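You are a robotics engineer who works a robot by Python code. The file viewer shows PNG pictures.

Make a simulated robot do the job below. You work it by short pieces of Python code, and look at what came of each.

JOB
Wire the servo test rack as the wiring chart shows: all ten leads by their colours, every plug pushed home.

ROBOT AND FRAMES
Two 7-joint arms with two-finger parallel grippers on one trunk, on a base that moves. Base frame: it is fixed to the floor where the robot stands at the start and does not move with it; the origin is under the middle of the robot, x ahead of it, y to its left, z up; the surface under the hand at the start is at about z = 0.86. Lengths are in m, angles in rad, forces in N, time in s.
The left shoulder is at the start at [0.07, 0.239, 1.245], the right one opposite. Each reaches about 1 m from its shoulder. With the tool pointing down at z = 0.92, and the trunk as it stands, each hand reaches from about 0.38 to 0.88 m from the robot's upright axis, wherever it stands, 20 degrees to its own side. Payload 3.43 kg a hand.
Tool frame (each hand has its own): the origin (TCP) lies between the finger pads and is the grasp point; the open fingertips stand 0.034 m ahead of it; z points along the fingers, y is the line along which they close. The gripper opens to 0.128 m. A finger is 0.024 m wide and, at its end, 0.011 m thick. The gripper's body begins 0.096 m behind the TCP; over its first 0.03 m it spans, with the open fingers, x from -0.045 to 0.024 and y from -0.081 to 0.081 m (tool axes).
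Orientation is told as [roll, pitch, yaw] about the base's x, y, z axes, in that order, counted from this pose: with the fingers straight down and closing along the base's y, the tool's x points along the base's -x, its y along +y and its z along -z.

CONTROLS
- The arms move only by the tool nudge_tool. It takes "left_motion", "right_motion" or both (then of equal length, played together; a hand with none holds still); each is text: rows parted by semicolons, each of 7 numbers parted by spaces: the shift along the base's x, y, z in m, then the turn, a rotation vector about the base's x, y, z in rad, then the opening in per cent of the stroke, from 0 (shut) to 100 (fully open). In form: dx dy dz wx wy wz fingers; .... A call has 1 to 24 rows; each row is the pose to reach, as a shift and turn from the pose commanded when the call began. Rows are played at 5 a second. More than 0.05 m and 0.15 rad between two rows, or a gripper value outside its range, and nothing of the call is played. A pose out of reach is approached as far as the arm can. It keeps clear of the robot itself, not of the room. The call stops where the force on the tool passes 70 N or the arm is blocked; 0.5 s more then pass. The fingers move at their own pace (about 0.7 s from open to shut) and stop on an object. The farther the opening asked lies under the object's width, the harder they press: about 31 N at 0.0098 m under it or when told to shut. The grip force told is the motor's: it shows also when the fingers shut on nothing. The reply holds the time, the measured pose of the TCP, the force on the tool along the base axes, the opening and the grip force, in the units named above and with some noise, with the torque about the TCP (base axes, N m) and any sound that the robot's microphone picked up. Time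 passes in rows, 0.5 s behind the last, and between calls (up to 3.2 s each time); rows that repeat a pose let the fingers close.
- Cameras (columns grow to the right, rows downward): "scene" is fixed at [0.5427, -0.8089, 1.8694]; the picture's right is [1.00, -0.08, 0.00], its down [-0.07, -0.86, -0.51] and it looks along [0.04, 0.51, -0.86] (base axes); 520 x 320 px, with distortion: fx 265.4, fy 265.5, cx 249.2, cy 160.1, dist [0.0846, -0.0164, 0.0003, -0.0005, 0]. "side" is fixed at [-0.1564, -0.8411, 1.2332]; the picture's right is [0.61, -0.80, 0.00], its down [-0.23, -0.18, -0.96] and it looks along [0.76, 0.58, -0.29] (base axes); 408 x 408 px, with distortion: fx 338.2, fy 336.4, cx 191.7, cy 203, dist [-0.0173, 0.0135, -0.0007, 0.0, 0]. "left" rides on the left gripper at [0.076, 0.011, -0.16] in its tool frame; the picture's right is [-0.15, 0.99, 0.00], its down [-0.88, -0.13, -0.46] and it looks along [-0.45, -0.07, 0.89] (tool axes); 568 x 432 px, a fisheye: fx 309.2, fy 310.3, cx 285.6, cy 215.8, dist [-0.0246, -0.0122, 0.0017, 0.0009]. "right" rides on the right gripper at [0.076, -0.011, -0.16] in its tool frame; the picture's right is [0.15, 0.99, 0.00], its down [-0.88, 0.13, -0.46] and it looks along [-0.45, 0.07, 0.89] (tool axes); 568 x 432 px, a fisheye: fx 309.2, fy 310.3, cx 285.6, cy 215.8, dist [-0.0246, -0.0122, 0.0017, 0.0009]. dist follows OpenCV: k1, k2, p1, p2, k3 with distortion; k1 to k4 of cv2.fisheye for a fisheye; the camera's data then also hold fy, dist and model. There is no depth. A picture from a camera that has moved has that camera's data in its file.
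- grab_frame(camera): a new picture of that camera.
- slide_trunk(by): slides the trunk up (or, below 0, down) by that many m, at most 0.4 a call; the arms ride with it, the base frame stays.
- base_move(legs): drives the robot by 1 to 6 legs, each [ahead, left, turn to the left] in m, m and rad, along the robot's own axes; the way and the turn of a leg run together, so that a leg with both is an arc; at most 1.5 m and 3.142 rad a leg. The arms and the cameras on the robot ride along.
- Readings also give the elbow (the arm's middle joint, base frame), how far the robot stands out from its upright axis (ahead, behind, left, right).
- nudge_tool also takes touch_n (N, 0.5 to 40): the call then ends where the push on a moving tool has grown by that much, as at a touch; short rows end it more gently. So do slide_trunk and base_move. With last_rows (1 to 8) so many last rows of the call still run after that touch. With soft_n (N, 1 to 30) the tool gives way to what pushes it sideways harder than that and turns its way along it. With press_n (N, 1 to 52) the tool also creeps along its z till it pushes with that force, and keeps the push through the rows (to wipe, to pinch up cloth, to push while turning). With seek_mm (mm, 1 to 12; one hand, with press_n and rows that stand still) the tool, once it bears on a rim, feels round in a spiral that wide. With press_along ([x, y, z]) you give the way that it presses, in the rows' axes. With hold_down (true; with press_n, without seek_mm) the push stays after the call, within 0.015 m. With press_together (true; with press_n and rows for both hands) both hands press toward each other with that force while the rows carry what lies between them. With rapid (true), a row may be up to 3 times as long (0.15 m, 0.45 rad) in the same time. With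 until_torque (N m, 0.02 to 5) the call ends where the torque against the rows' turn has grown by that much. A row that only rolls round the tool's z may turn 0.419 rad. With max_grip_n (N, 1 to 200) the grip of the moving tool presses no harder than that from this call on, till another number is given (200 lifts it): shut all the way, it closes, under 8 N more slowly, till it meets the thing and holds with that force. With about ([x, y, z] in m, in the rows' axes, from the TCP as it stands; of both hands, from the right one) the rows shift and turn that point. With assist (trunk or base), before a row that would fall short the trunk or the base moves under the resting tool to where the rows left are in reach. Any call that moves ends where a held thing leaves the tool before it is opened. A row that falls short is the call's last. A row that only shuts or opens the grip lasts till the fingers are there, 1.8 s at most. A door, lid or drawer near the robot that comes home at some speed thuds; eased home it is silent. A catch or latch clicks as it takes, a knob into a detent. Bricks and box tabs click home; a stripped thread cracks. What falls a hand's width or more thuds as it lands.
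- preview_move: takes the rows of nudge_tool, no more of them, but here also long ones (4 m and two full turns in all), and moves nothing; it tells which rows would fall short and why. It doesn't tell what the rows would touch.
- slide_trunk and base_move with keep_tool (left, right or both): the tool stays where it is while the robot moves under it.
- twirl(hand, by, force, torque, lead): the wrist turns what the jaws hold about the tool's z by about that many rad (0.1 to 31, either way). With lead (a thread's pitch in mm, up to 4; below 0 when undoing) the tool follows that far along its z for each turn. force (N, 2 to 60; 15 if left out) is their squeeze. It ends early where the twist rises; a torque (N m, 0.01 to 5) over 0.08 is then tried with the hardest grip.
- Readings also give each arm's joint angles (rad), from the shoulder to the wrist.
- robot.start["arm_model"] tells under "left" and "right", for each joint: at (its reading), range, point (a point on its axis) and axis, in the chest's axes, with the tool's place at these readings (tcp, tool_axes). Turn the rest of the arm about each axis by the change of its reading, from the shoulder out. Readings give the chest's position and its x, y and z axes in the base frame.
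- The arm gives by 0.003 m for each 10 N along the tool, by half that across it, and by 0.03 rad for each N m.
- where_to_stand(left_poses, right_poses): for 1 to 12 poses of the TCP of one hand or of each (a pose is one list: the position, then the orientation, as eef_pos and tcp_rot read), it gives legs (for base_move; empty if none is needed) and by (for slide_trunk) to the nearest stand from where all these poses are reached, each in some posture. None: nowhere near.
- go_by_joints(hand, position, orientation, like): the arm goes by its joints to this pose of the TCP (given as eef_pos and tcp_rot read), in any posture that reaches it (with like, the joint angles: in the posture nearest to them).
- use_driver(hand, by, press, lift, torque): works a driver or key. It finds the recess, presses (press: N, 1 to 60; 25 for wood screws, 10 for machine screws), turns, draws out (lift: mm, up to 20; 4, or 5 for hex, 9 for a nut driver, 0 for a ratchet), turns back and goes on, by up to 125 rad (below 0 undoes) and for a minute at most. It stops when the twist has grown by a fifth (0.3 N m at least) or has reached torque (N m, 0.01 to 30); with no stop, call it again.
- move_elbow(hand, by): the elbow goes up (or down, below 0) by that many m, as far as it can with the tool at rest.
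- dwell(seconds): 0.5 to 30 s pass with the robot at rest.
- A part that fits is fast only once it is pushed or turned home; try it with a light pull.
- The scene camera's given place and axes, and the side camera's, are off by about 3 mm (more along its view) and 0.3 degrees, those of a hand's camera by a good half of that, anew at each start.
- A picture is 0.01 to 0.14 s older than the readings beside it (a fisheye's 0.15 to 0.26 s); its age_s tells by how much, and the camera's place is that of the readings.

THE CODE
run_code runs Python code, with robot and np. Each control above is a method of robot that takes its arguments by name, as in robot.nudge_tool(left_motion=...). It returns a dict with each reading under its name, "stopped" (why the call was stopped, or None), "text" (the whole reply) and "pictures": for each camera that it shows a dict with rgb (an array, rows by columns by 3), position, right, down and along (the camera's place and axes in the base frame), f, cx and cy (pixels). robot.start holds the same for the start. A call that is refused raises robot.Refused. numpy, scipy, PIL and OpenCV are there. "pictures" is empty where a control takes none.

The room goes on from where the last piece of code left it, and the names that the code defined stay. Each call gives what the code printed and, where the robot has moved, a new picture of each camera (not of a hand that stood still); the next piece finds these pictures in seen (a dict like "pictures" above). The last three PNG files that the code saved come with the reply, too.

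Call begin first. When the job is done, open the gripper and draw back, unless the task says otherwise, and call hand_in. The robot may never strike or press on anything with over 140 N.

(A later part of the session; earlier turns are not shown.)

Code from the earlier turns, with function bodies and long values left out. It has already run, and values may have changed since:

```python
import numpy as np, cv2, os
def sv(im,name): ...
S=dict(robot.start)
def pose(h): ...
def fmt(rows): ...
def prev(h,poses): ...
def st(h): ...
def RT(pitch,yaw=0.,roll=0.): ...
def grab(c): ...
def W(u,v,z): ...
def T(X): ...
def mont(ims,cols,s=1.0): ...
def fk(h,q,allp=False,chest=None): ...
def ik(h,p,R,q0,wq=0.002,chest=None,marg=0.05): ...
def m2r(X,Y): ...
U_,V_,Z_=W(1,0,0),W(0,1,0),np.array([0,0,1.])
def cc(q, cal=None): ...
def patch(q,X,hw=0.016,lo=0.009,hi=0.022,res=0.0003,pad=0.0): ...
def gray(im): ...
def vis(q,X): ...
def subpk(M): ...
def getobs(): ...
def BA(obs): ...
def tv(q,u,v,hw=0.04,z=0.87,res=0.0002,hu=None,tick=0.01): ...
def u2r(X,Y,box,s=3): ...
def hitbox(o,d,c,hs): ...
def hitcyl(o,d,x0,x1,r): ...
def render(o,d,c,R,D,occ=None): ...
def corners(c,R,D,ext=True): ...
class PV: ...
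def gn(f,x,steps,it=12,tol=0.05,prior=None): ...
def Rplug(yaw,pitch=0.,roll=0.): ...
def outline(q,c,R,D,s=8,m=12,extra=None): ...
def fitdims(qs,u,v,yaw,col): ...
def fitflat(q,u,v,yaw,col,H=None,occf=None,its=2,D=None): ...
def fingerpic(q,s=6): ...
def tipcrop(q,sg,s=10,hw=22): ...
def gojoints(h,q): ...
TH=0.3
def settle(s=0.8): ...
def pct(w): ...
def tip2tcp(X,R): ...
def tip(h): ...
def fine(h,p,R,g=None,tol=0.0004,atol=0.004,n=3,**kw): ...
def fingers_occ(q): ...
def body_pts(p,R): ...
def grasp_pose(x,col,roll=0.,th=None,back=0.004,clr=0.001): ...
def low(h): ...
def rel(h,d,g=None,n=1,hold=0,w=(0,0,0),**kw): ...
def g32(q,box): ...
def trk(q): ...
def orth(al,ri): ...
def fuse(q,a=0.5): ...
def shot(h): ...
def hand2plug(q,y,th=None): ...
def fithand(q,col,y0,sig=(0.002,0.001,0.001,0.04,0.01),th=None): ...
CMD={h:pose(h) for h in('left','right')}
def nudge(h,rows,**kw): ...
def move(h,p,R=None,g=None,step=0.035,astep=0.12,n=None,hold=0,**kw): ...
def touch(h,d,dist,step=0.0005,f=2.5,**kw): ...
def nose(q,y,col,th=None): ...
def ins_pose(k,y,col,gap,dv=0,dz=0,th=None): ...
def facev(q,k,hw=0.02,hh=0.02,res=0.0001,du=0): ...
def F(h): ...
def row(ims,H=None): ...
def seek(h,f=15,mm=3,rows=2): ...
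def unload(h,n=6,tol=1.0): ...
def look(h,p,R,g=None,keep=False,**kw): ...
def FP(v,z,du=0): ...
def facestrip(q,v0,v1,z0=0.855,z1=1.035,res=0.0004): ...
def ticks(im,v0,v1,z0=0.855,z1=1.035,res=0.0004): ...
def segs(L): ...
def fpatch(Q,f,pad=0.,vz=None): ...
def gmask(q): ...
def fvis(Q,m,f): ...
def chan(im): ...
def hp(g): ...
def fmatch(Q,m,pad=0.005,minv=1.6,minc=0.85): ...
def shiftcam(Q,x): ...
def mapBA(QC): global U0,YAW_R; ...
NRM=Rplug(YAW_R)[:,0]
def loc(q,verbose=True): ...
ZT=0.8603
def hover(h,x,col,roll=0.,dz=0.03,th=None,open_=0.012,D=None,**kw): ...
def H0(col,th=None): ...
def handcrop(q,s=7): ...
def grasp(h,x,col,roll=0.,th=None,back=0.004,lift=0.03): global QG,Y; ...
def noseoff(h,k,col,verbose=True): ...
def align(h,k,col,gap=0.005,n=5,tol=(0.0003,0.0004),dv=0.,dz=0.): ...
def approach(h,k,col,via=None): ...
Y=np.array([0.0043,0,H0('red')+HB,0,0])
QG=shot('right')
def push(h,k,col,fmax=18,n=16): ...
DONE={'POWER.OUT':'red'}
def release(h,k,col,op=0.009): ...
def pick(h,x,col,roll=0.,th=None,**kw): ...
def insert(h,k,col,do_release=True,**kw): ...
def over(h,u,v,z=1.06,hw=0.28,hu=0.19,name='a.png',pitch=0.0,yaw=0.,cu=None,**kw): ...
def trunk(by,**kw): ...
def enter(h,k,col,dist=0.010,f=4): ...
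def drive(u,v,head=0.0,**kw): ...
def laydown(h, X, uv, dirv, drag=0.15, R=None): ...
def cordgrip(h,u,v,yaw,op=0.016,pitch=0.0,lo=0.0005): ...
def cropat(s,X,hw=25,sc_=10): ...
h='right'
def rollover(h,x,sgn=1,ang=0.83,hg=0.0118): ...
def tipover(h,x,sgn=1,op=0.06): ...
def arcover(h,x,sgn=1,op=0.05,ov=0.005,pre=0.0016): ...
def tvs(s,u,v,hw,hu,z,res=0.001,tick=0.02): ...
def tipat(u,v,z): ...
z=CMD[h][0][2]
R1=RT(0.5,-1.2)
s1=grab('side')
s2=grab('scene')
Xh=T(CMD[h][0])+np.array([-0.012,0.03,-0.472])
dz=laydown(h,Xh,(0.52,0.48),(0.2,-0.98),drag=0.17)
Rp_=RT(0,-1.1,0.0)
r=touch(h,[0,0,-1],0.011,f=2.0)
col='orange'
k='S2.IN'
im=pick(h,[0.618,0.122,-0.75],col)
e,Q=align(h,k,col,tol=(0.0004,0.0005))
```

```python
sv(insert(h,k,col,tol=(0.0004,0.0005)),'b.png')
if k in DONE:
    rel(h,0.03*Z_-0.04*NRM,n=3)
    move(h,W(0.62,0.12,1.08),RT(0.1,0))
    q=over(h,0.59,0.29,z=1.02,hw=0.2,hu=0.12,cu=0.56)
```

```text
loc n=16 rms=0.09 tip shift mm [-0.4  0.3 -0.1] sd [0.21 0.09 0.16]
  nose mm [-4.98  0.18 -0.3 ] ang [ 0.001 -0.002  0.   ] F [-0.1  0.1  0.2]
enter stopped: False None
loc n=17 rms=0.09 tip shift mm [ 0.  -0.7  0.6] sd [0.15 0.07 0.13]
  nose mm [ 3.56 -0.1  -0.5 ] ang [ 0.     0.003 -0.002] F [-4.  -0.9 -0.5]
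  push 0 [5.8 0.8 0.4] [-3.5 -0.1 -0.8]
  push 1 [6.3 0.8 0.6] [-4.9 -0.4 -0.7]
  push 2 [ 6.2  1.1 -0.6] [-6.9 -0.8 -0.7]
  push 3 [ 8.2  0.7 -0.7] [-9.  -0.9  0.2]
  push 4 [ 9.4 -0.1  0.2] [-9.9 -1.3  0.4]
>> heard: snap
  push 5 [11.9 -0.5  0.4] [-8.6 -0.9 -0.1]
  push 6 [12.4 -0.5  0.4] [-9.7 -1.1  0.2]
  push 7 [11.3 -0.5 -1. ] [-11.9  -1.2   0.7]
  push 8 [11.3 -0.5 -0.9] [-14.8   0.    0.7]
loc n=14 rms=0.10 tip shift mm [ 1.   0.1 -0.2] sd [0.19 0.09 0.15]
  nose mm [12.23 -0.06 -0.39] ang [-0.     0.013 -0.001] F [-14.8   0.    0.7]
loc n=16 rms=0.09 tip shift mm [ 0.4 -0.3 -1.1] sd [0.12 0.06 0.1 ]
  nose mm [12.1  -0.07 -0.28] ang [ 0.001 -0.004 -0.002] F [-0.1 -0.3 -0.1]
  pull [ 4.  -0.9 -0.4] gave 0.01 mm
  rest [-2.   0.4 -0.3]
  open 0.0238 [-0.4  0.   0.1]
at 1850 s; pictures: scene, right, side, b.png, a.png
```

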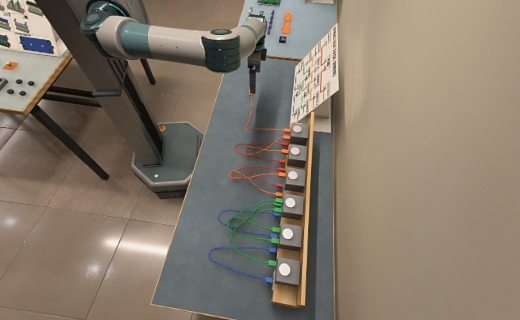

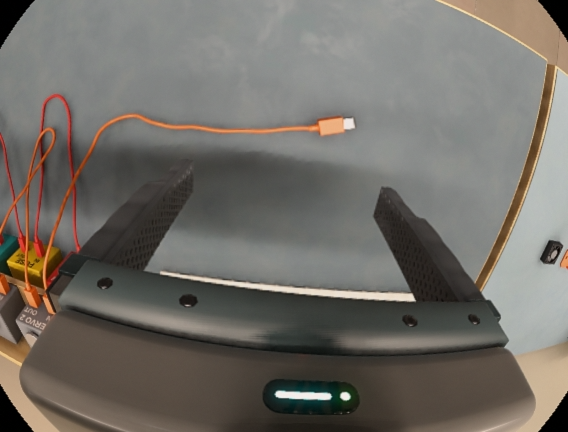

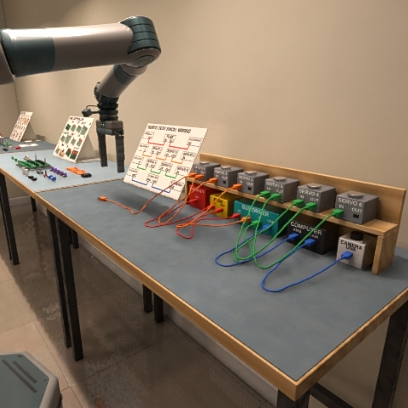

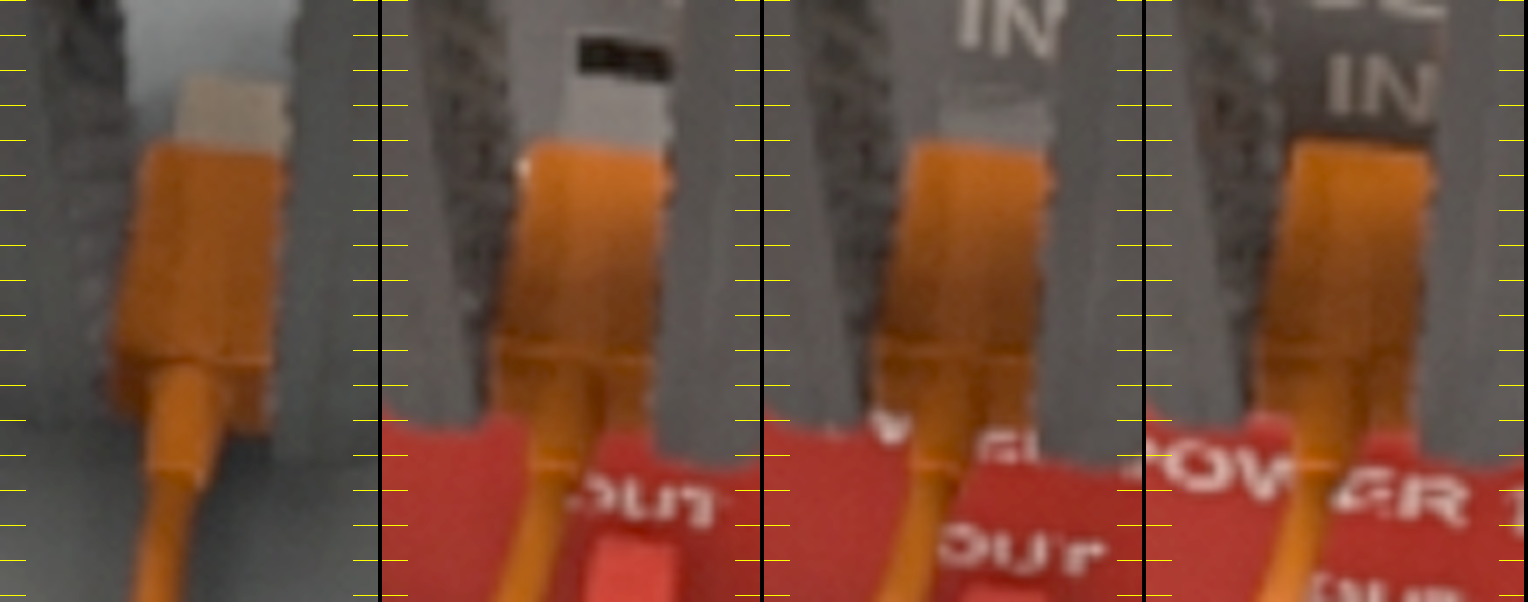

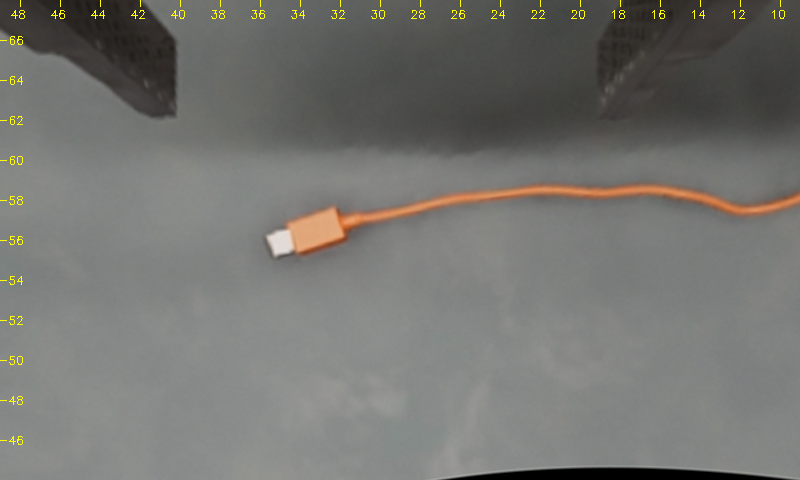

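```python
k='S1.OUT'
move(h,W(0.57,0.32,1.0),RT(TH,1.87),g=pct(0.027))
im=pick(h,[0.565,0.332,1.87],col); sv(im,'a.png'); Y[2]+=0.0002
move(h,W(0.53,0.22,1.02),RT(TH,1.9),step=0.012)
move(h,W(0.50,0.0,1.12),RT(TH,1.0),step=0.012)
move(h,W(0.58,-0.18,1.12),RT(TH,0.1),step=0.012)
move(h,W(0.67,-0.215,1.06),RT(TH,0),step=0.012)
approach(h,k,col)
e,Q=align(h,k,col,tol=(0.0004,0.0005))
sv(row([handcrop(QG),handcrop(Q)]),'b.png')
```

```text
plug [0.5629 0.3324 1.8738] rms 3.8 shift [-0.0021  0.0004  0.0038]
plug [0.5629 0.334  1.8761] rms 4.3 shift [-0.      0.0016  0.0023]
touch: True low 0.8599
width 0.015 F [ 0.1  0.5 -0.4] low 0.8600
on table [ 0.0038  0.0003  0.002  -0.      0.    ] rms 4.0
loc n=30 rms=0.08 tip shift mm [-0.6 -1.   0.2] sd [0.03 0.05 0.04]
  nose mm [-11.43   0.7   -0.19] ang [-0.002 -0.001 -0.   ] F [-0.2  0.4  0.1]
loc n=31 rms=0.08 tip shift mm [-0.7 -0.4  0.3] sd [0.03 0.04 0.04]
  nose mm [-6.13  0.01  0.2 ] ang [-0.002 -0.001 -0.   ] F [0.1 0.3 0.2]
at 1886 s; pictures: scene, right, side, a.png, b.png
```

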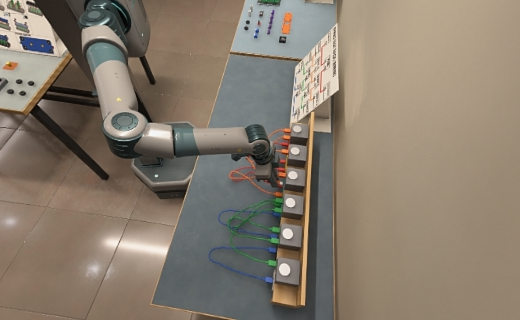

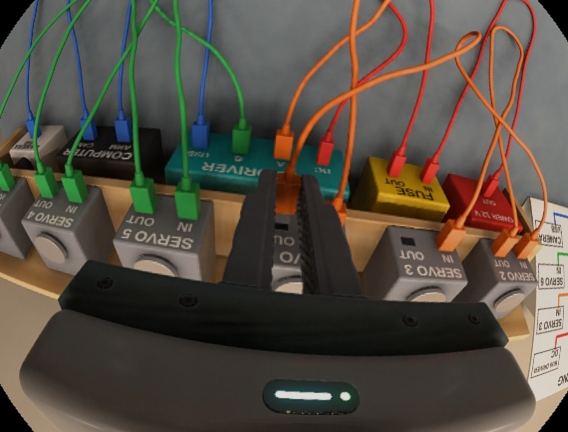

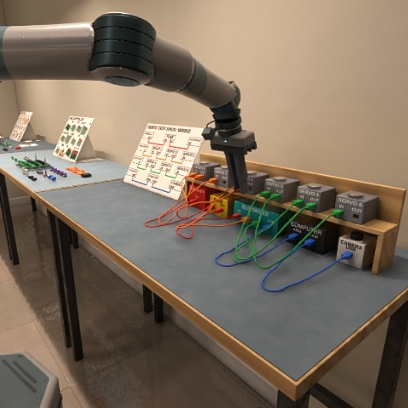

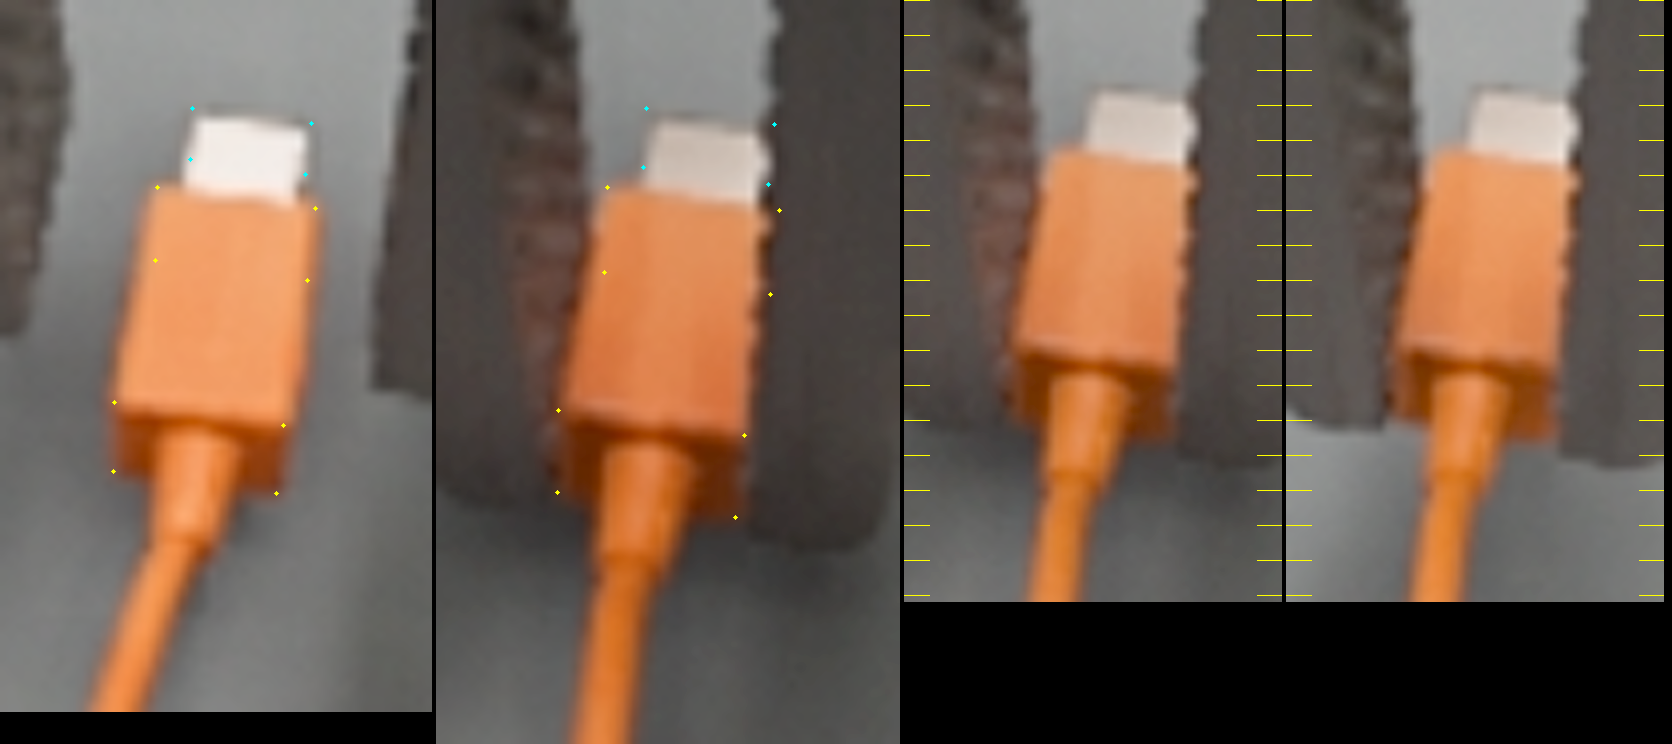

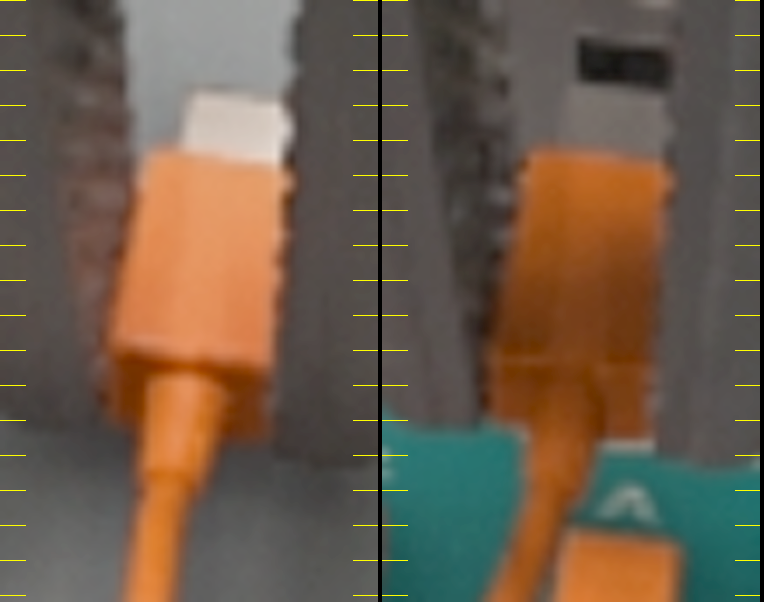

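```python
sv(insert(h,k,col,tol=(0.0004,0.0005)),'b.png')
if k in DONE: rel(h,0.03*Z_-0.04*NRM,n=3)
print(len(DONE),DONE)
```

```text
loc n=32 rms=0.08 tip shift mm [-0.6 -0.4  0.2] sd [0.03 0.04 0.04]
  nose mm [-6.16 -0.08  0.08] ang [-0.002 -0.001 -0.   ] F [ 0.1  0.  -0.1]
enter stopped: False None
loc n=32 rms=0.08 tip shift mm [-1.  -0.6 -0.3] sd [0.03 0.04 0.03]
  nose mm [ 3.28 -0.51 -0.59] ang [-0.002  0.005 -0.   ] F [-3.1  0.5 -2.2]
  push 0 [ 6.2 -0.3 -0.6] [-3.5  0.4 -2. ]
  push 1 [ 6.6 -0.5 -1. ] [-3.7  0.3 -2.3]
  push 2 [ 7.1 -0.5 -1. ] [-5.2 -0.  -1.9]
  push 3 [ 8.2 -2.3 -0.2] [-7.2 -0.  -1.7]
  push 4 [ 8.5  0.4 -0.5] [-8.5  0.4 -1.4]
  push 5 [ 9.  -0.8 -1.9] [-11.2   0.4  -1.1]
>> heard: snap
  push 6 [12.3  0.3 -0.7] [-7.7  0.5 -1.3]
  push 7 [13.5 -0.1 -1.3] [-9.4  0.7 -1. ]
  push 8 [13.5 -0.1 -1.4] [-13.    1.4  -0. ]
  push 9 [13.5 -0.1 -1.6] [-16.8   1.5  -0.1]
loc n=31 rms=0.09 tip shift mm [-0.3 -0.3  0.3] sd [0.03 0.04 0.03]
  nose mm [12.62 -0.53 -0.64] ang [-0.     0.021 -0.001] F [-16.8   1.5  -0.1]
loc n=32 rms=0.09 tip shift mm [-0.5 -0.3  0.6] sd [0.03 0.04 0.03]
  nose mm [12.53 -0.52 -0.55] ang [-0.001  0.001 -0.003] F [-2.2 -1.2  0.9]
  pull [ 2.1 -1.4  0.7] gave 0.02 mm
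  rest [-2.1 -0.   0.7]
  open 0.0239 [-0.5 -0.1  0.1]
20 {'POWER.OUT': 'red', 'FUSE.IN': 'red', 'CAM.USB': 'blue', 'COMP.CAM': 'blue', 'COMP.ARM': 'blue', 'BUS.USB': 'blue', 'BUS.DC': 'red', 'FUSE.OUT': 'red', 'BUS.A': 'orange', 'S1.IN': 'orange', 'BUS.B': 'green', 'S4.IN': 'green', 'S6.IN': 'green', 'S5.OUT': 'green', 'S4.OUT': 'green', 'S5.IN': 'green', 'S2.OUT': 'orange', 'S3.IN': 'orange', 'S2.IN': 'orange', 'S1.OUT': 'orange'}
at 1913 s; pictures: scene, right, side, b.png
```

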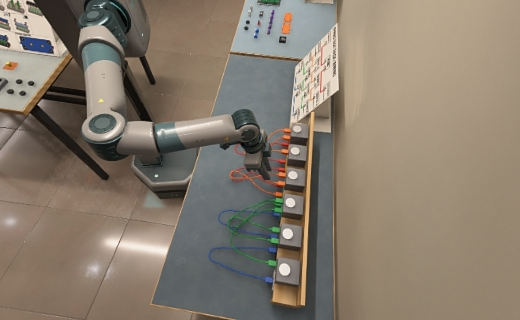

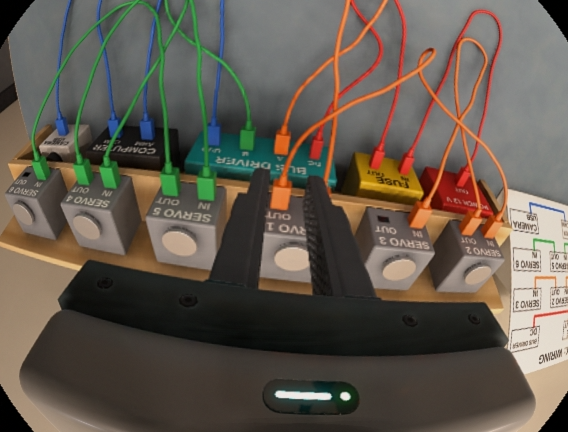

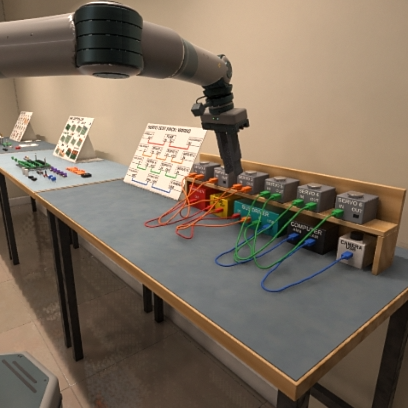

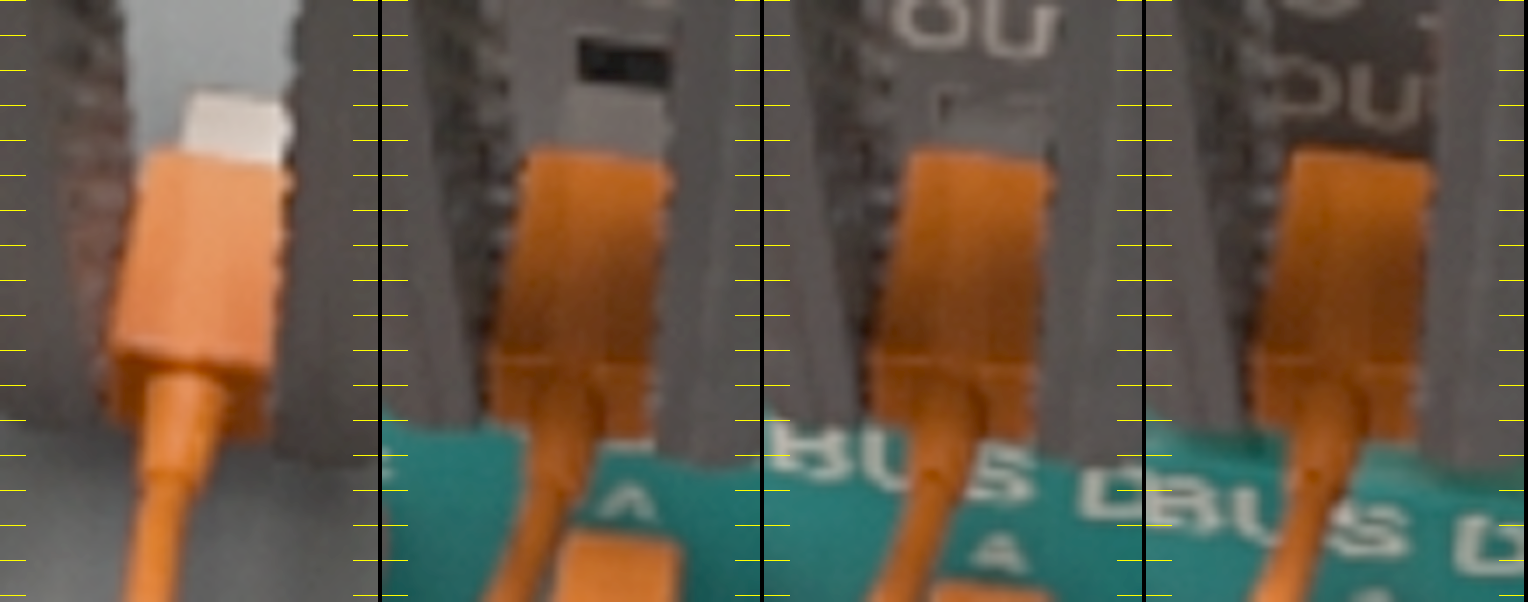

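```python
move(h,W(0.66,-0.1,1.14),RT(0.3,0),g=100)
q=look(h,W(0.66,0.32,1.10),RT(0.55,0),g=100)
sv(cv2.resize(q['rgb'][::-1,::-1][130:400,100:470],None,fx=4,fy=4,interpolation=cv2.INTER_CUBIC),'a.png')
move(h,W(0.66,0.0,1.14),RT(0.2,0))
ims=[]
for v in [-0.01,-0.13,-0.25]:
    q=look(h,W(0.79,v,1.10),RT(0,0),g=100)
    ims.append(np.vstack([tv(q,0.765,v,0.075,z=0.985,res=0.00025,hu=0.035),tv(q,0.765,v,0.075,z=0.895,res=0.00025,hu=0.035)]))
sv(row(ims),'b.png')
move(h,W(0.70,-0.1,1.16),RT(0,0))
drive(0,-0.05)
ims=[]
for v in [-0.30,-0.40,-0.49]:
    q=look(h,W(0.79,v,1.10),RT(0,0),g=100)
    ims.append(np.vstack([tv(q,0.765,v,0.075,z=0.985,res=0.00025,hu=0.035),tv(q,0.765,v,0.075,z=0.895,res=0.00025,hu=0.035)]))
sv(row(ims),'c.png')
```

```text
base uv [ 0.0017 -0.046 ] heading 0.001
at 1941 s; pictures: scene, right, left, side, a.png, b.png, c.png
```

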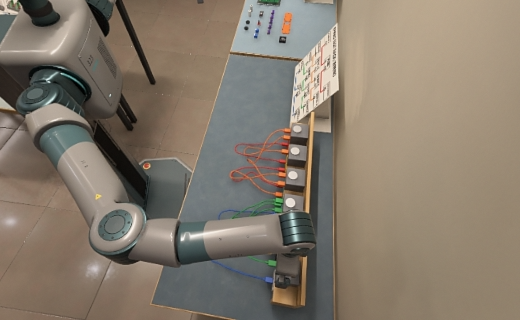

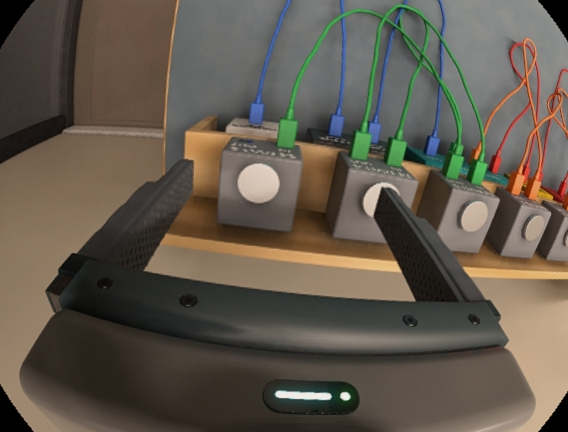

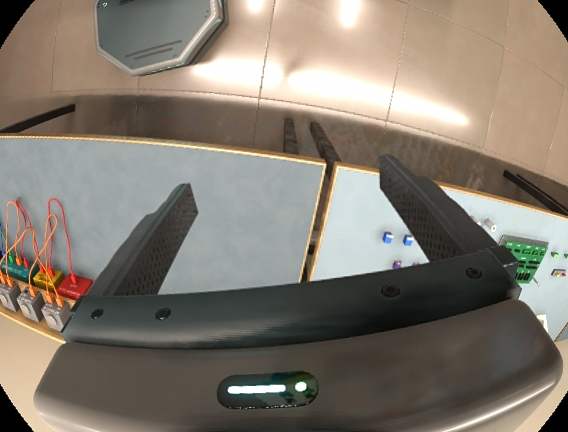

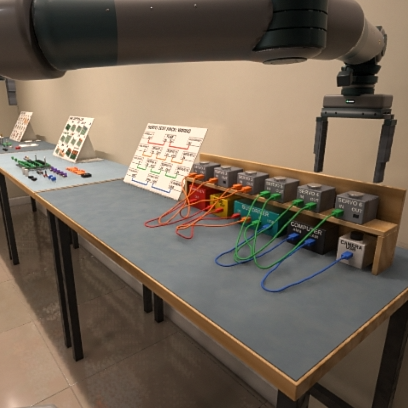

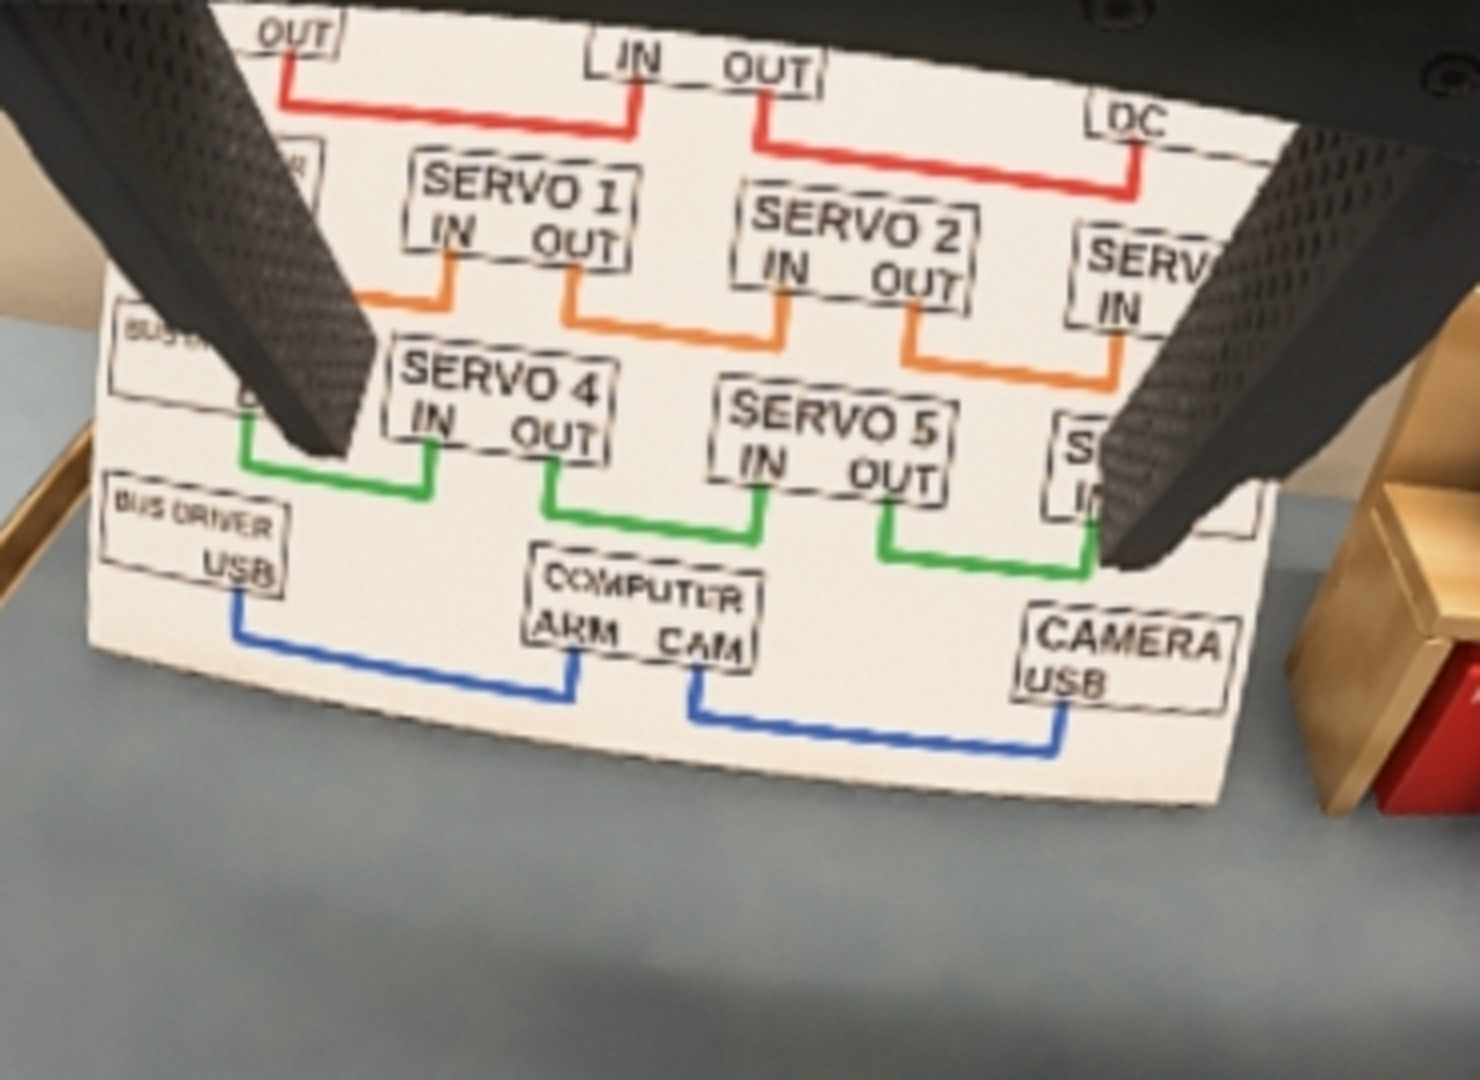

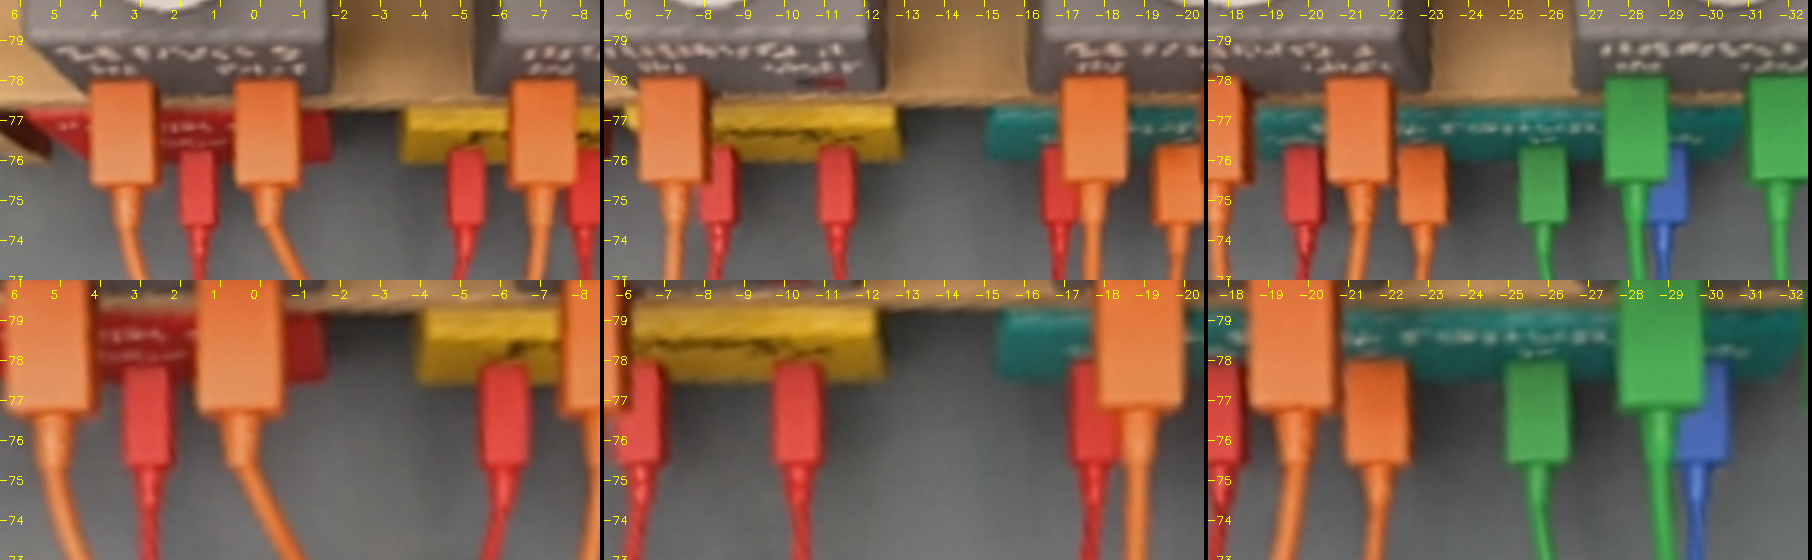

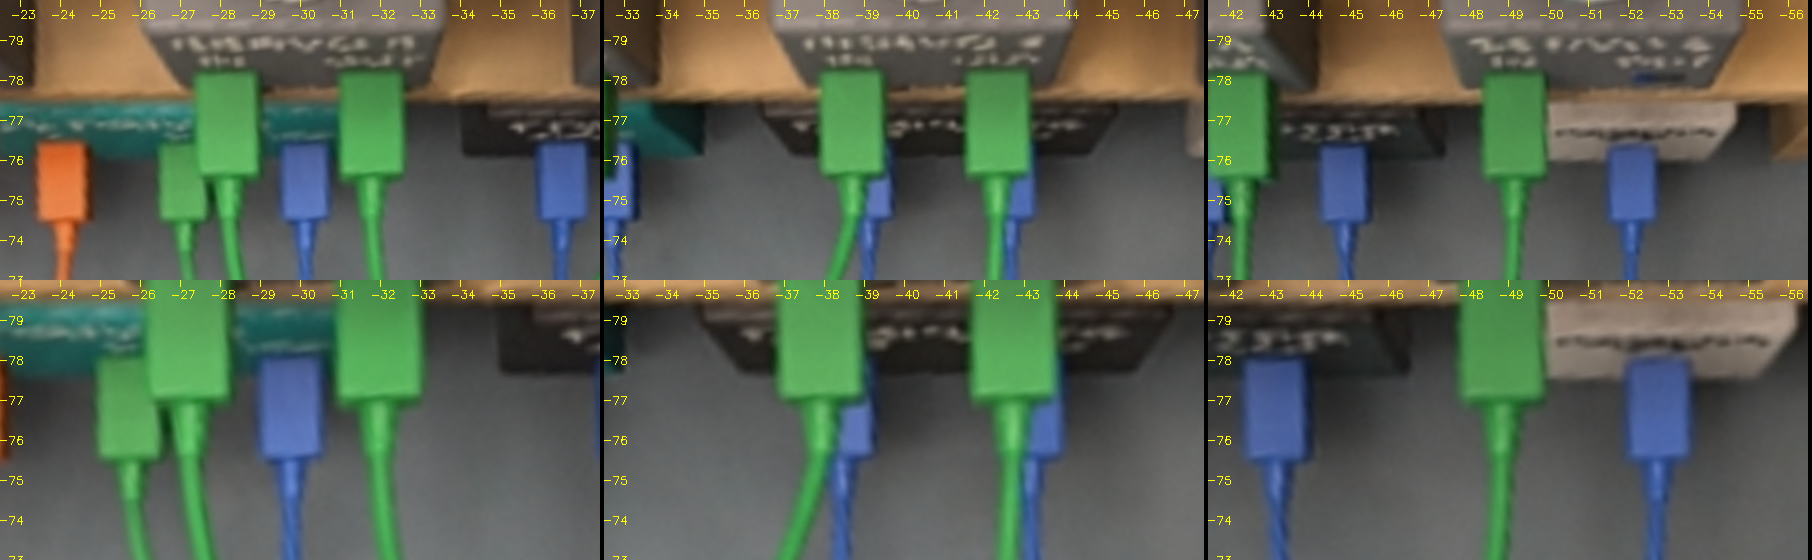

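```python
move(h,W(0.70,-0.40,1.16),RT(0.1,0),g=100)
q=look(h,W(0.60,-0.24,1.12),RT(0.5,0),g=100)
sv(cv2.resize(q['rgb'][::-1,::-1][150:432,:],None,fx=3,fy=3,interpolation=cv2.INTER_CUBIC),'a.png')
move(h,W(0.48,-0.33,1.2),RT(0.2,0),g=100,hold=2); settle(2)
print(S['right_gripper_width'],S['left_gripper_width'],F(h),T(pose(h)[0]),T(pose('left')[0]))
```

```text
0.1284 0.1279 [-0.2 -0.1  0.1] [ 0.4794 -0.3292  1.2006] [0.3036 0.5316 1.2512]
at 1950 s; pictures: scene, right, side, a.png
```

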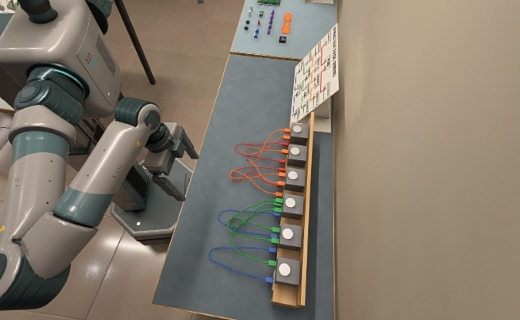

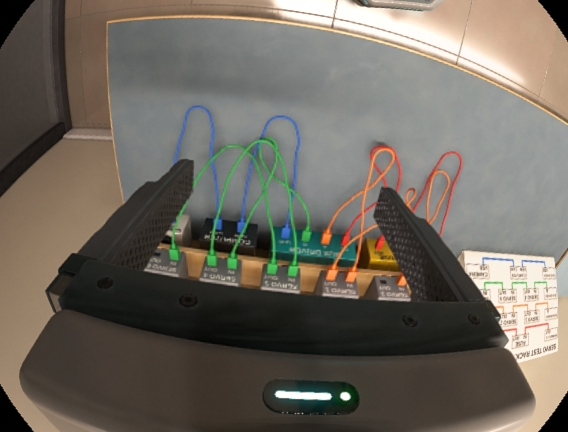

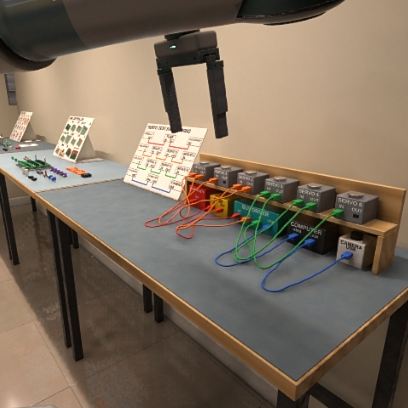

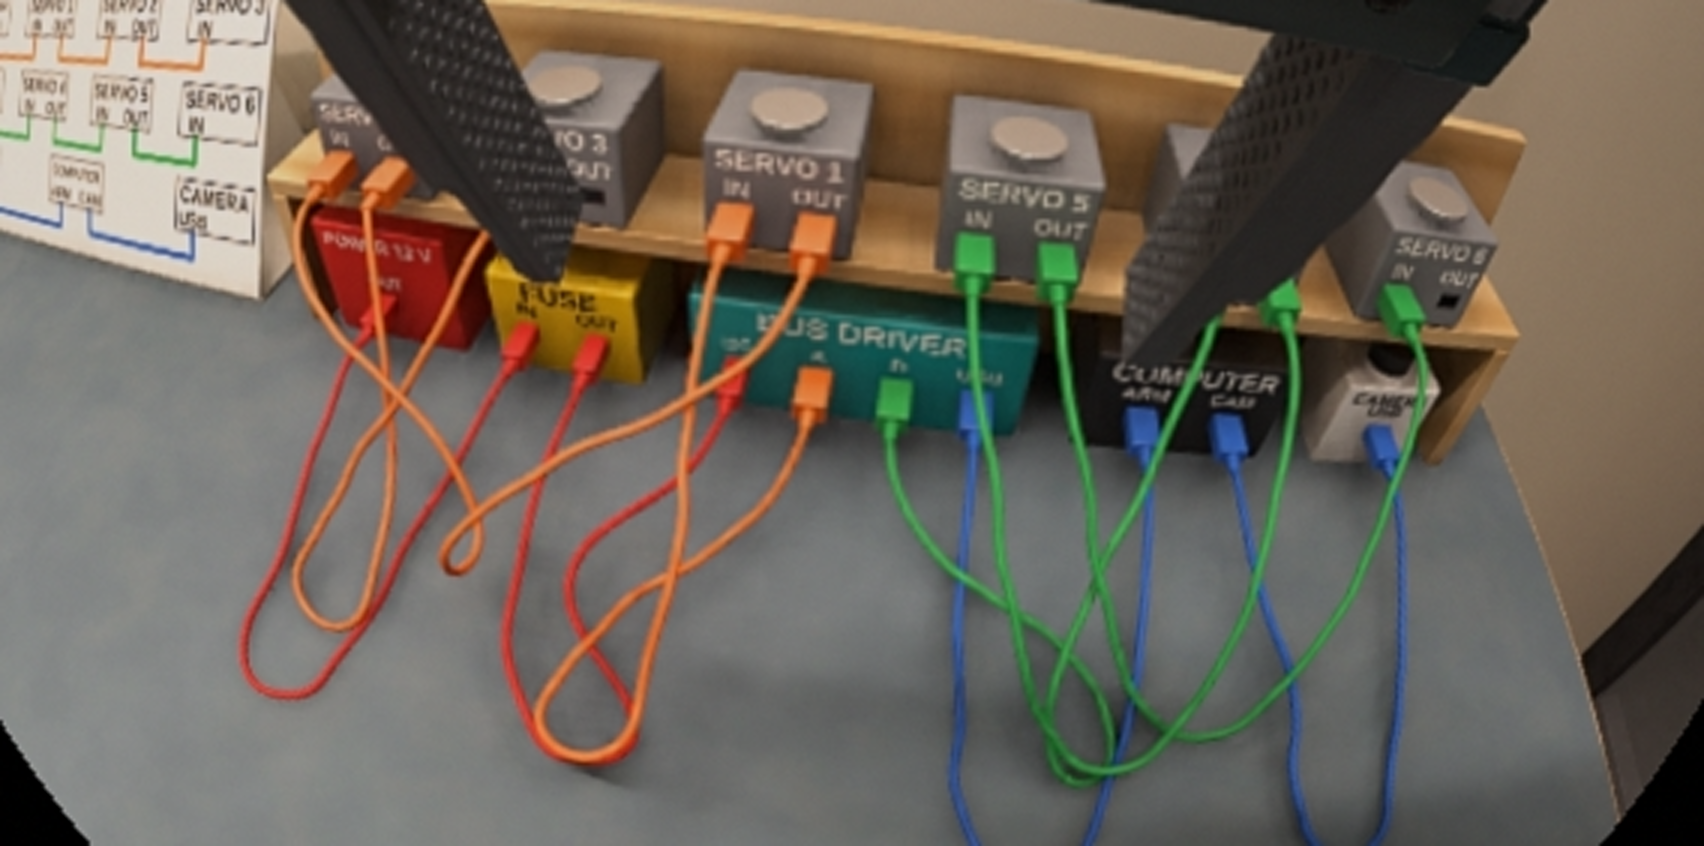

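Request:
hand_in()

```text
Handed in.
```

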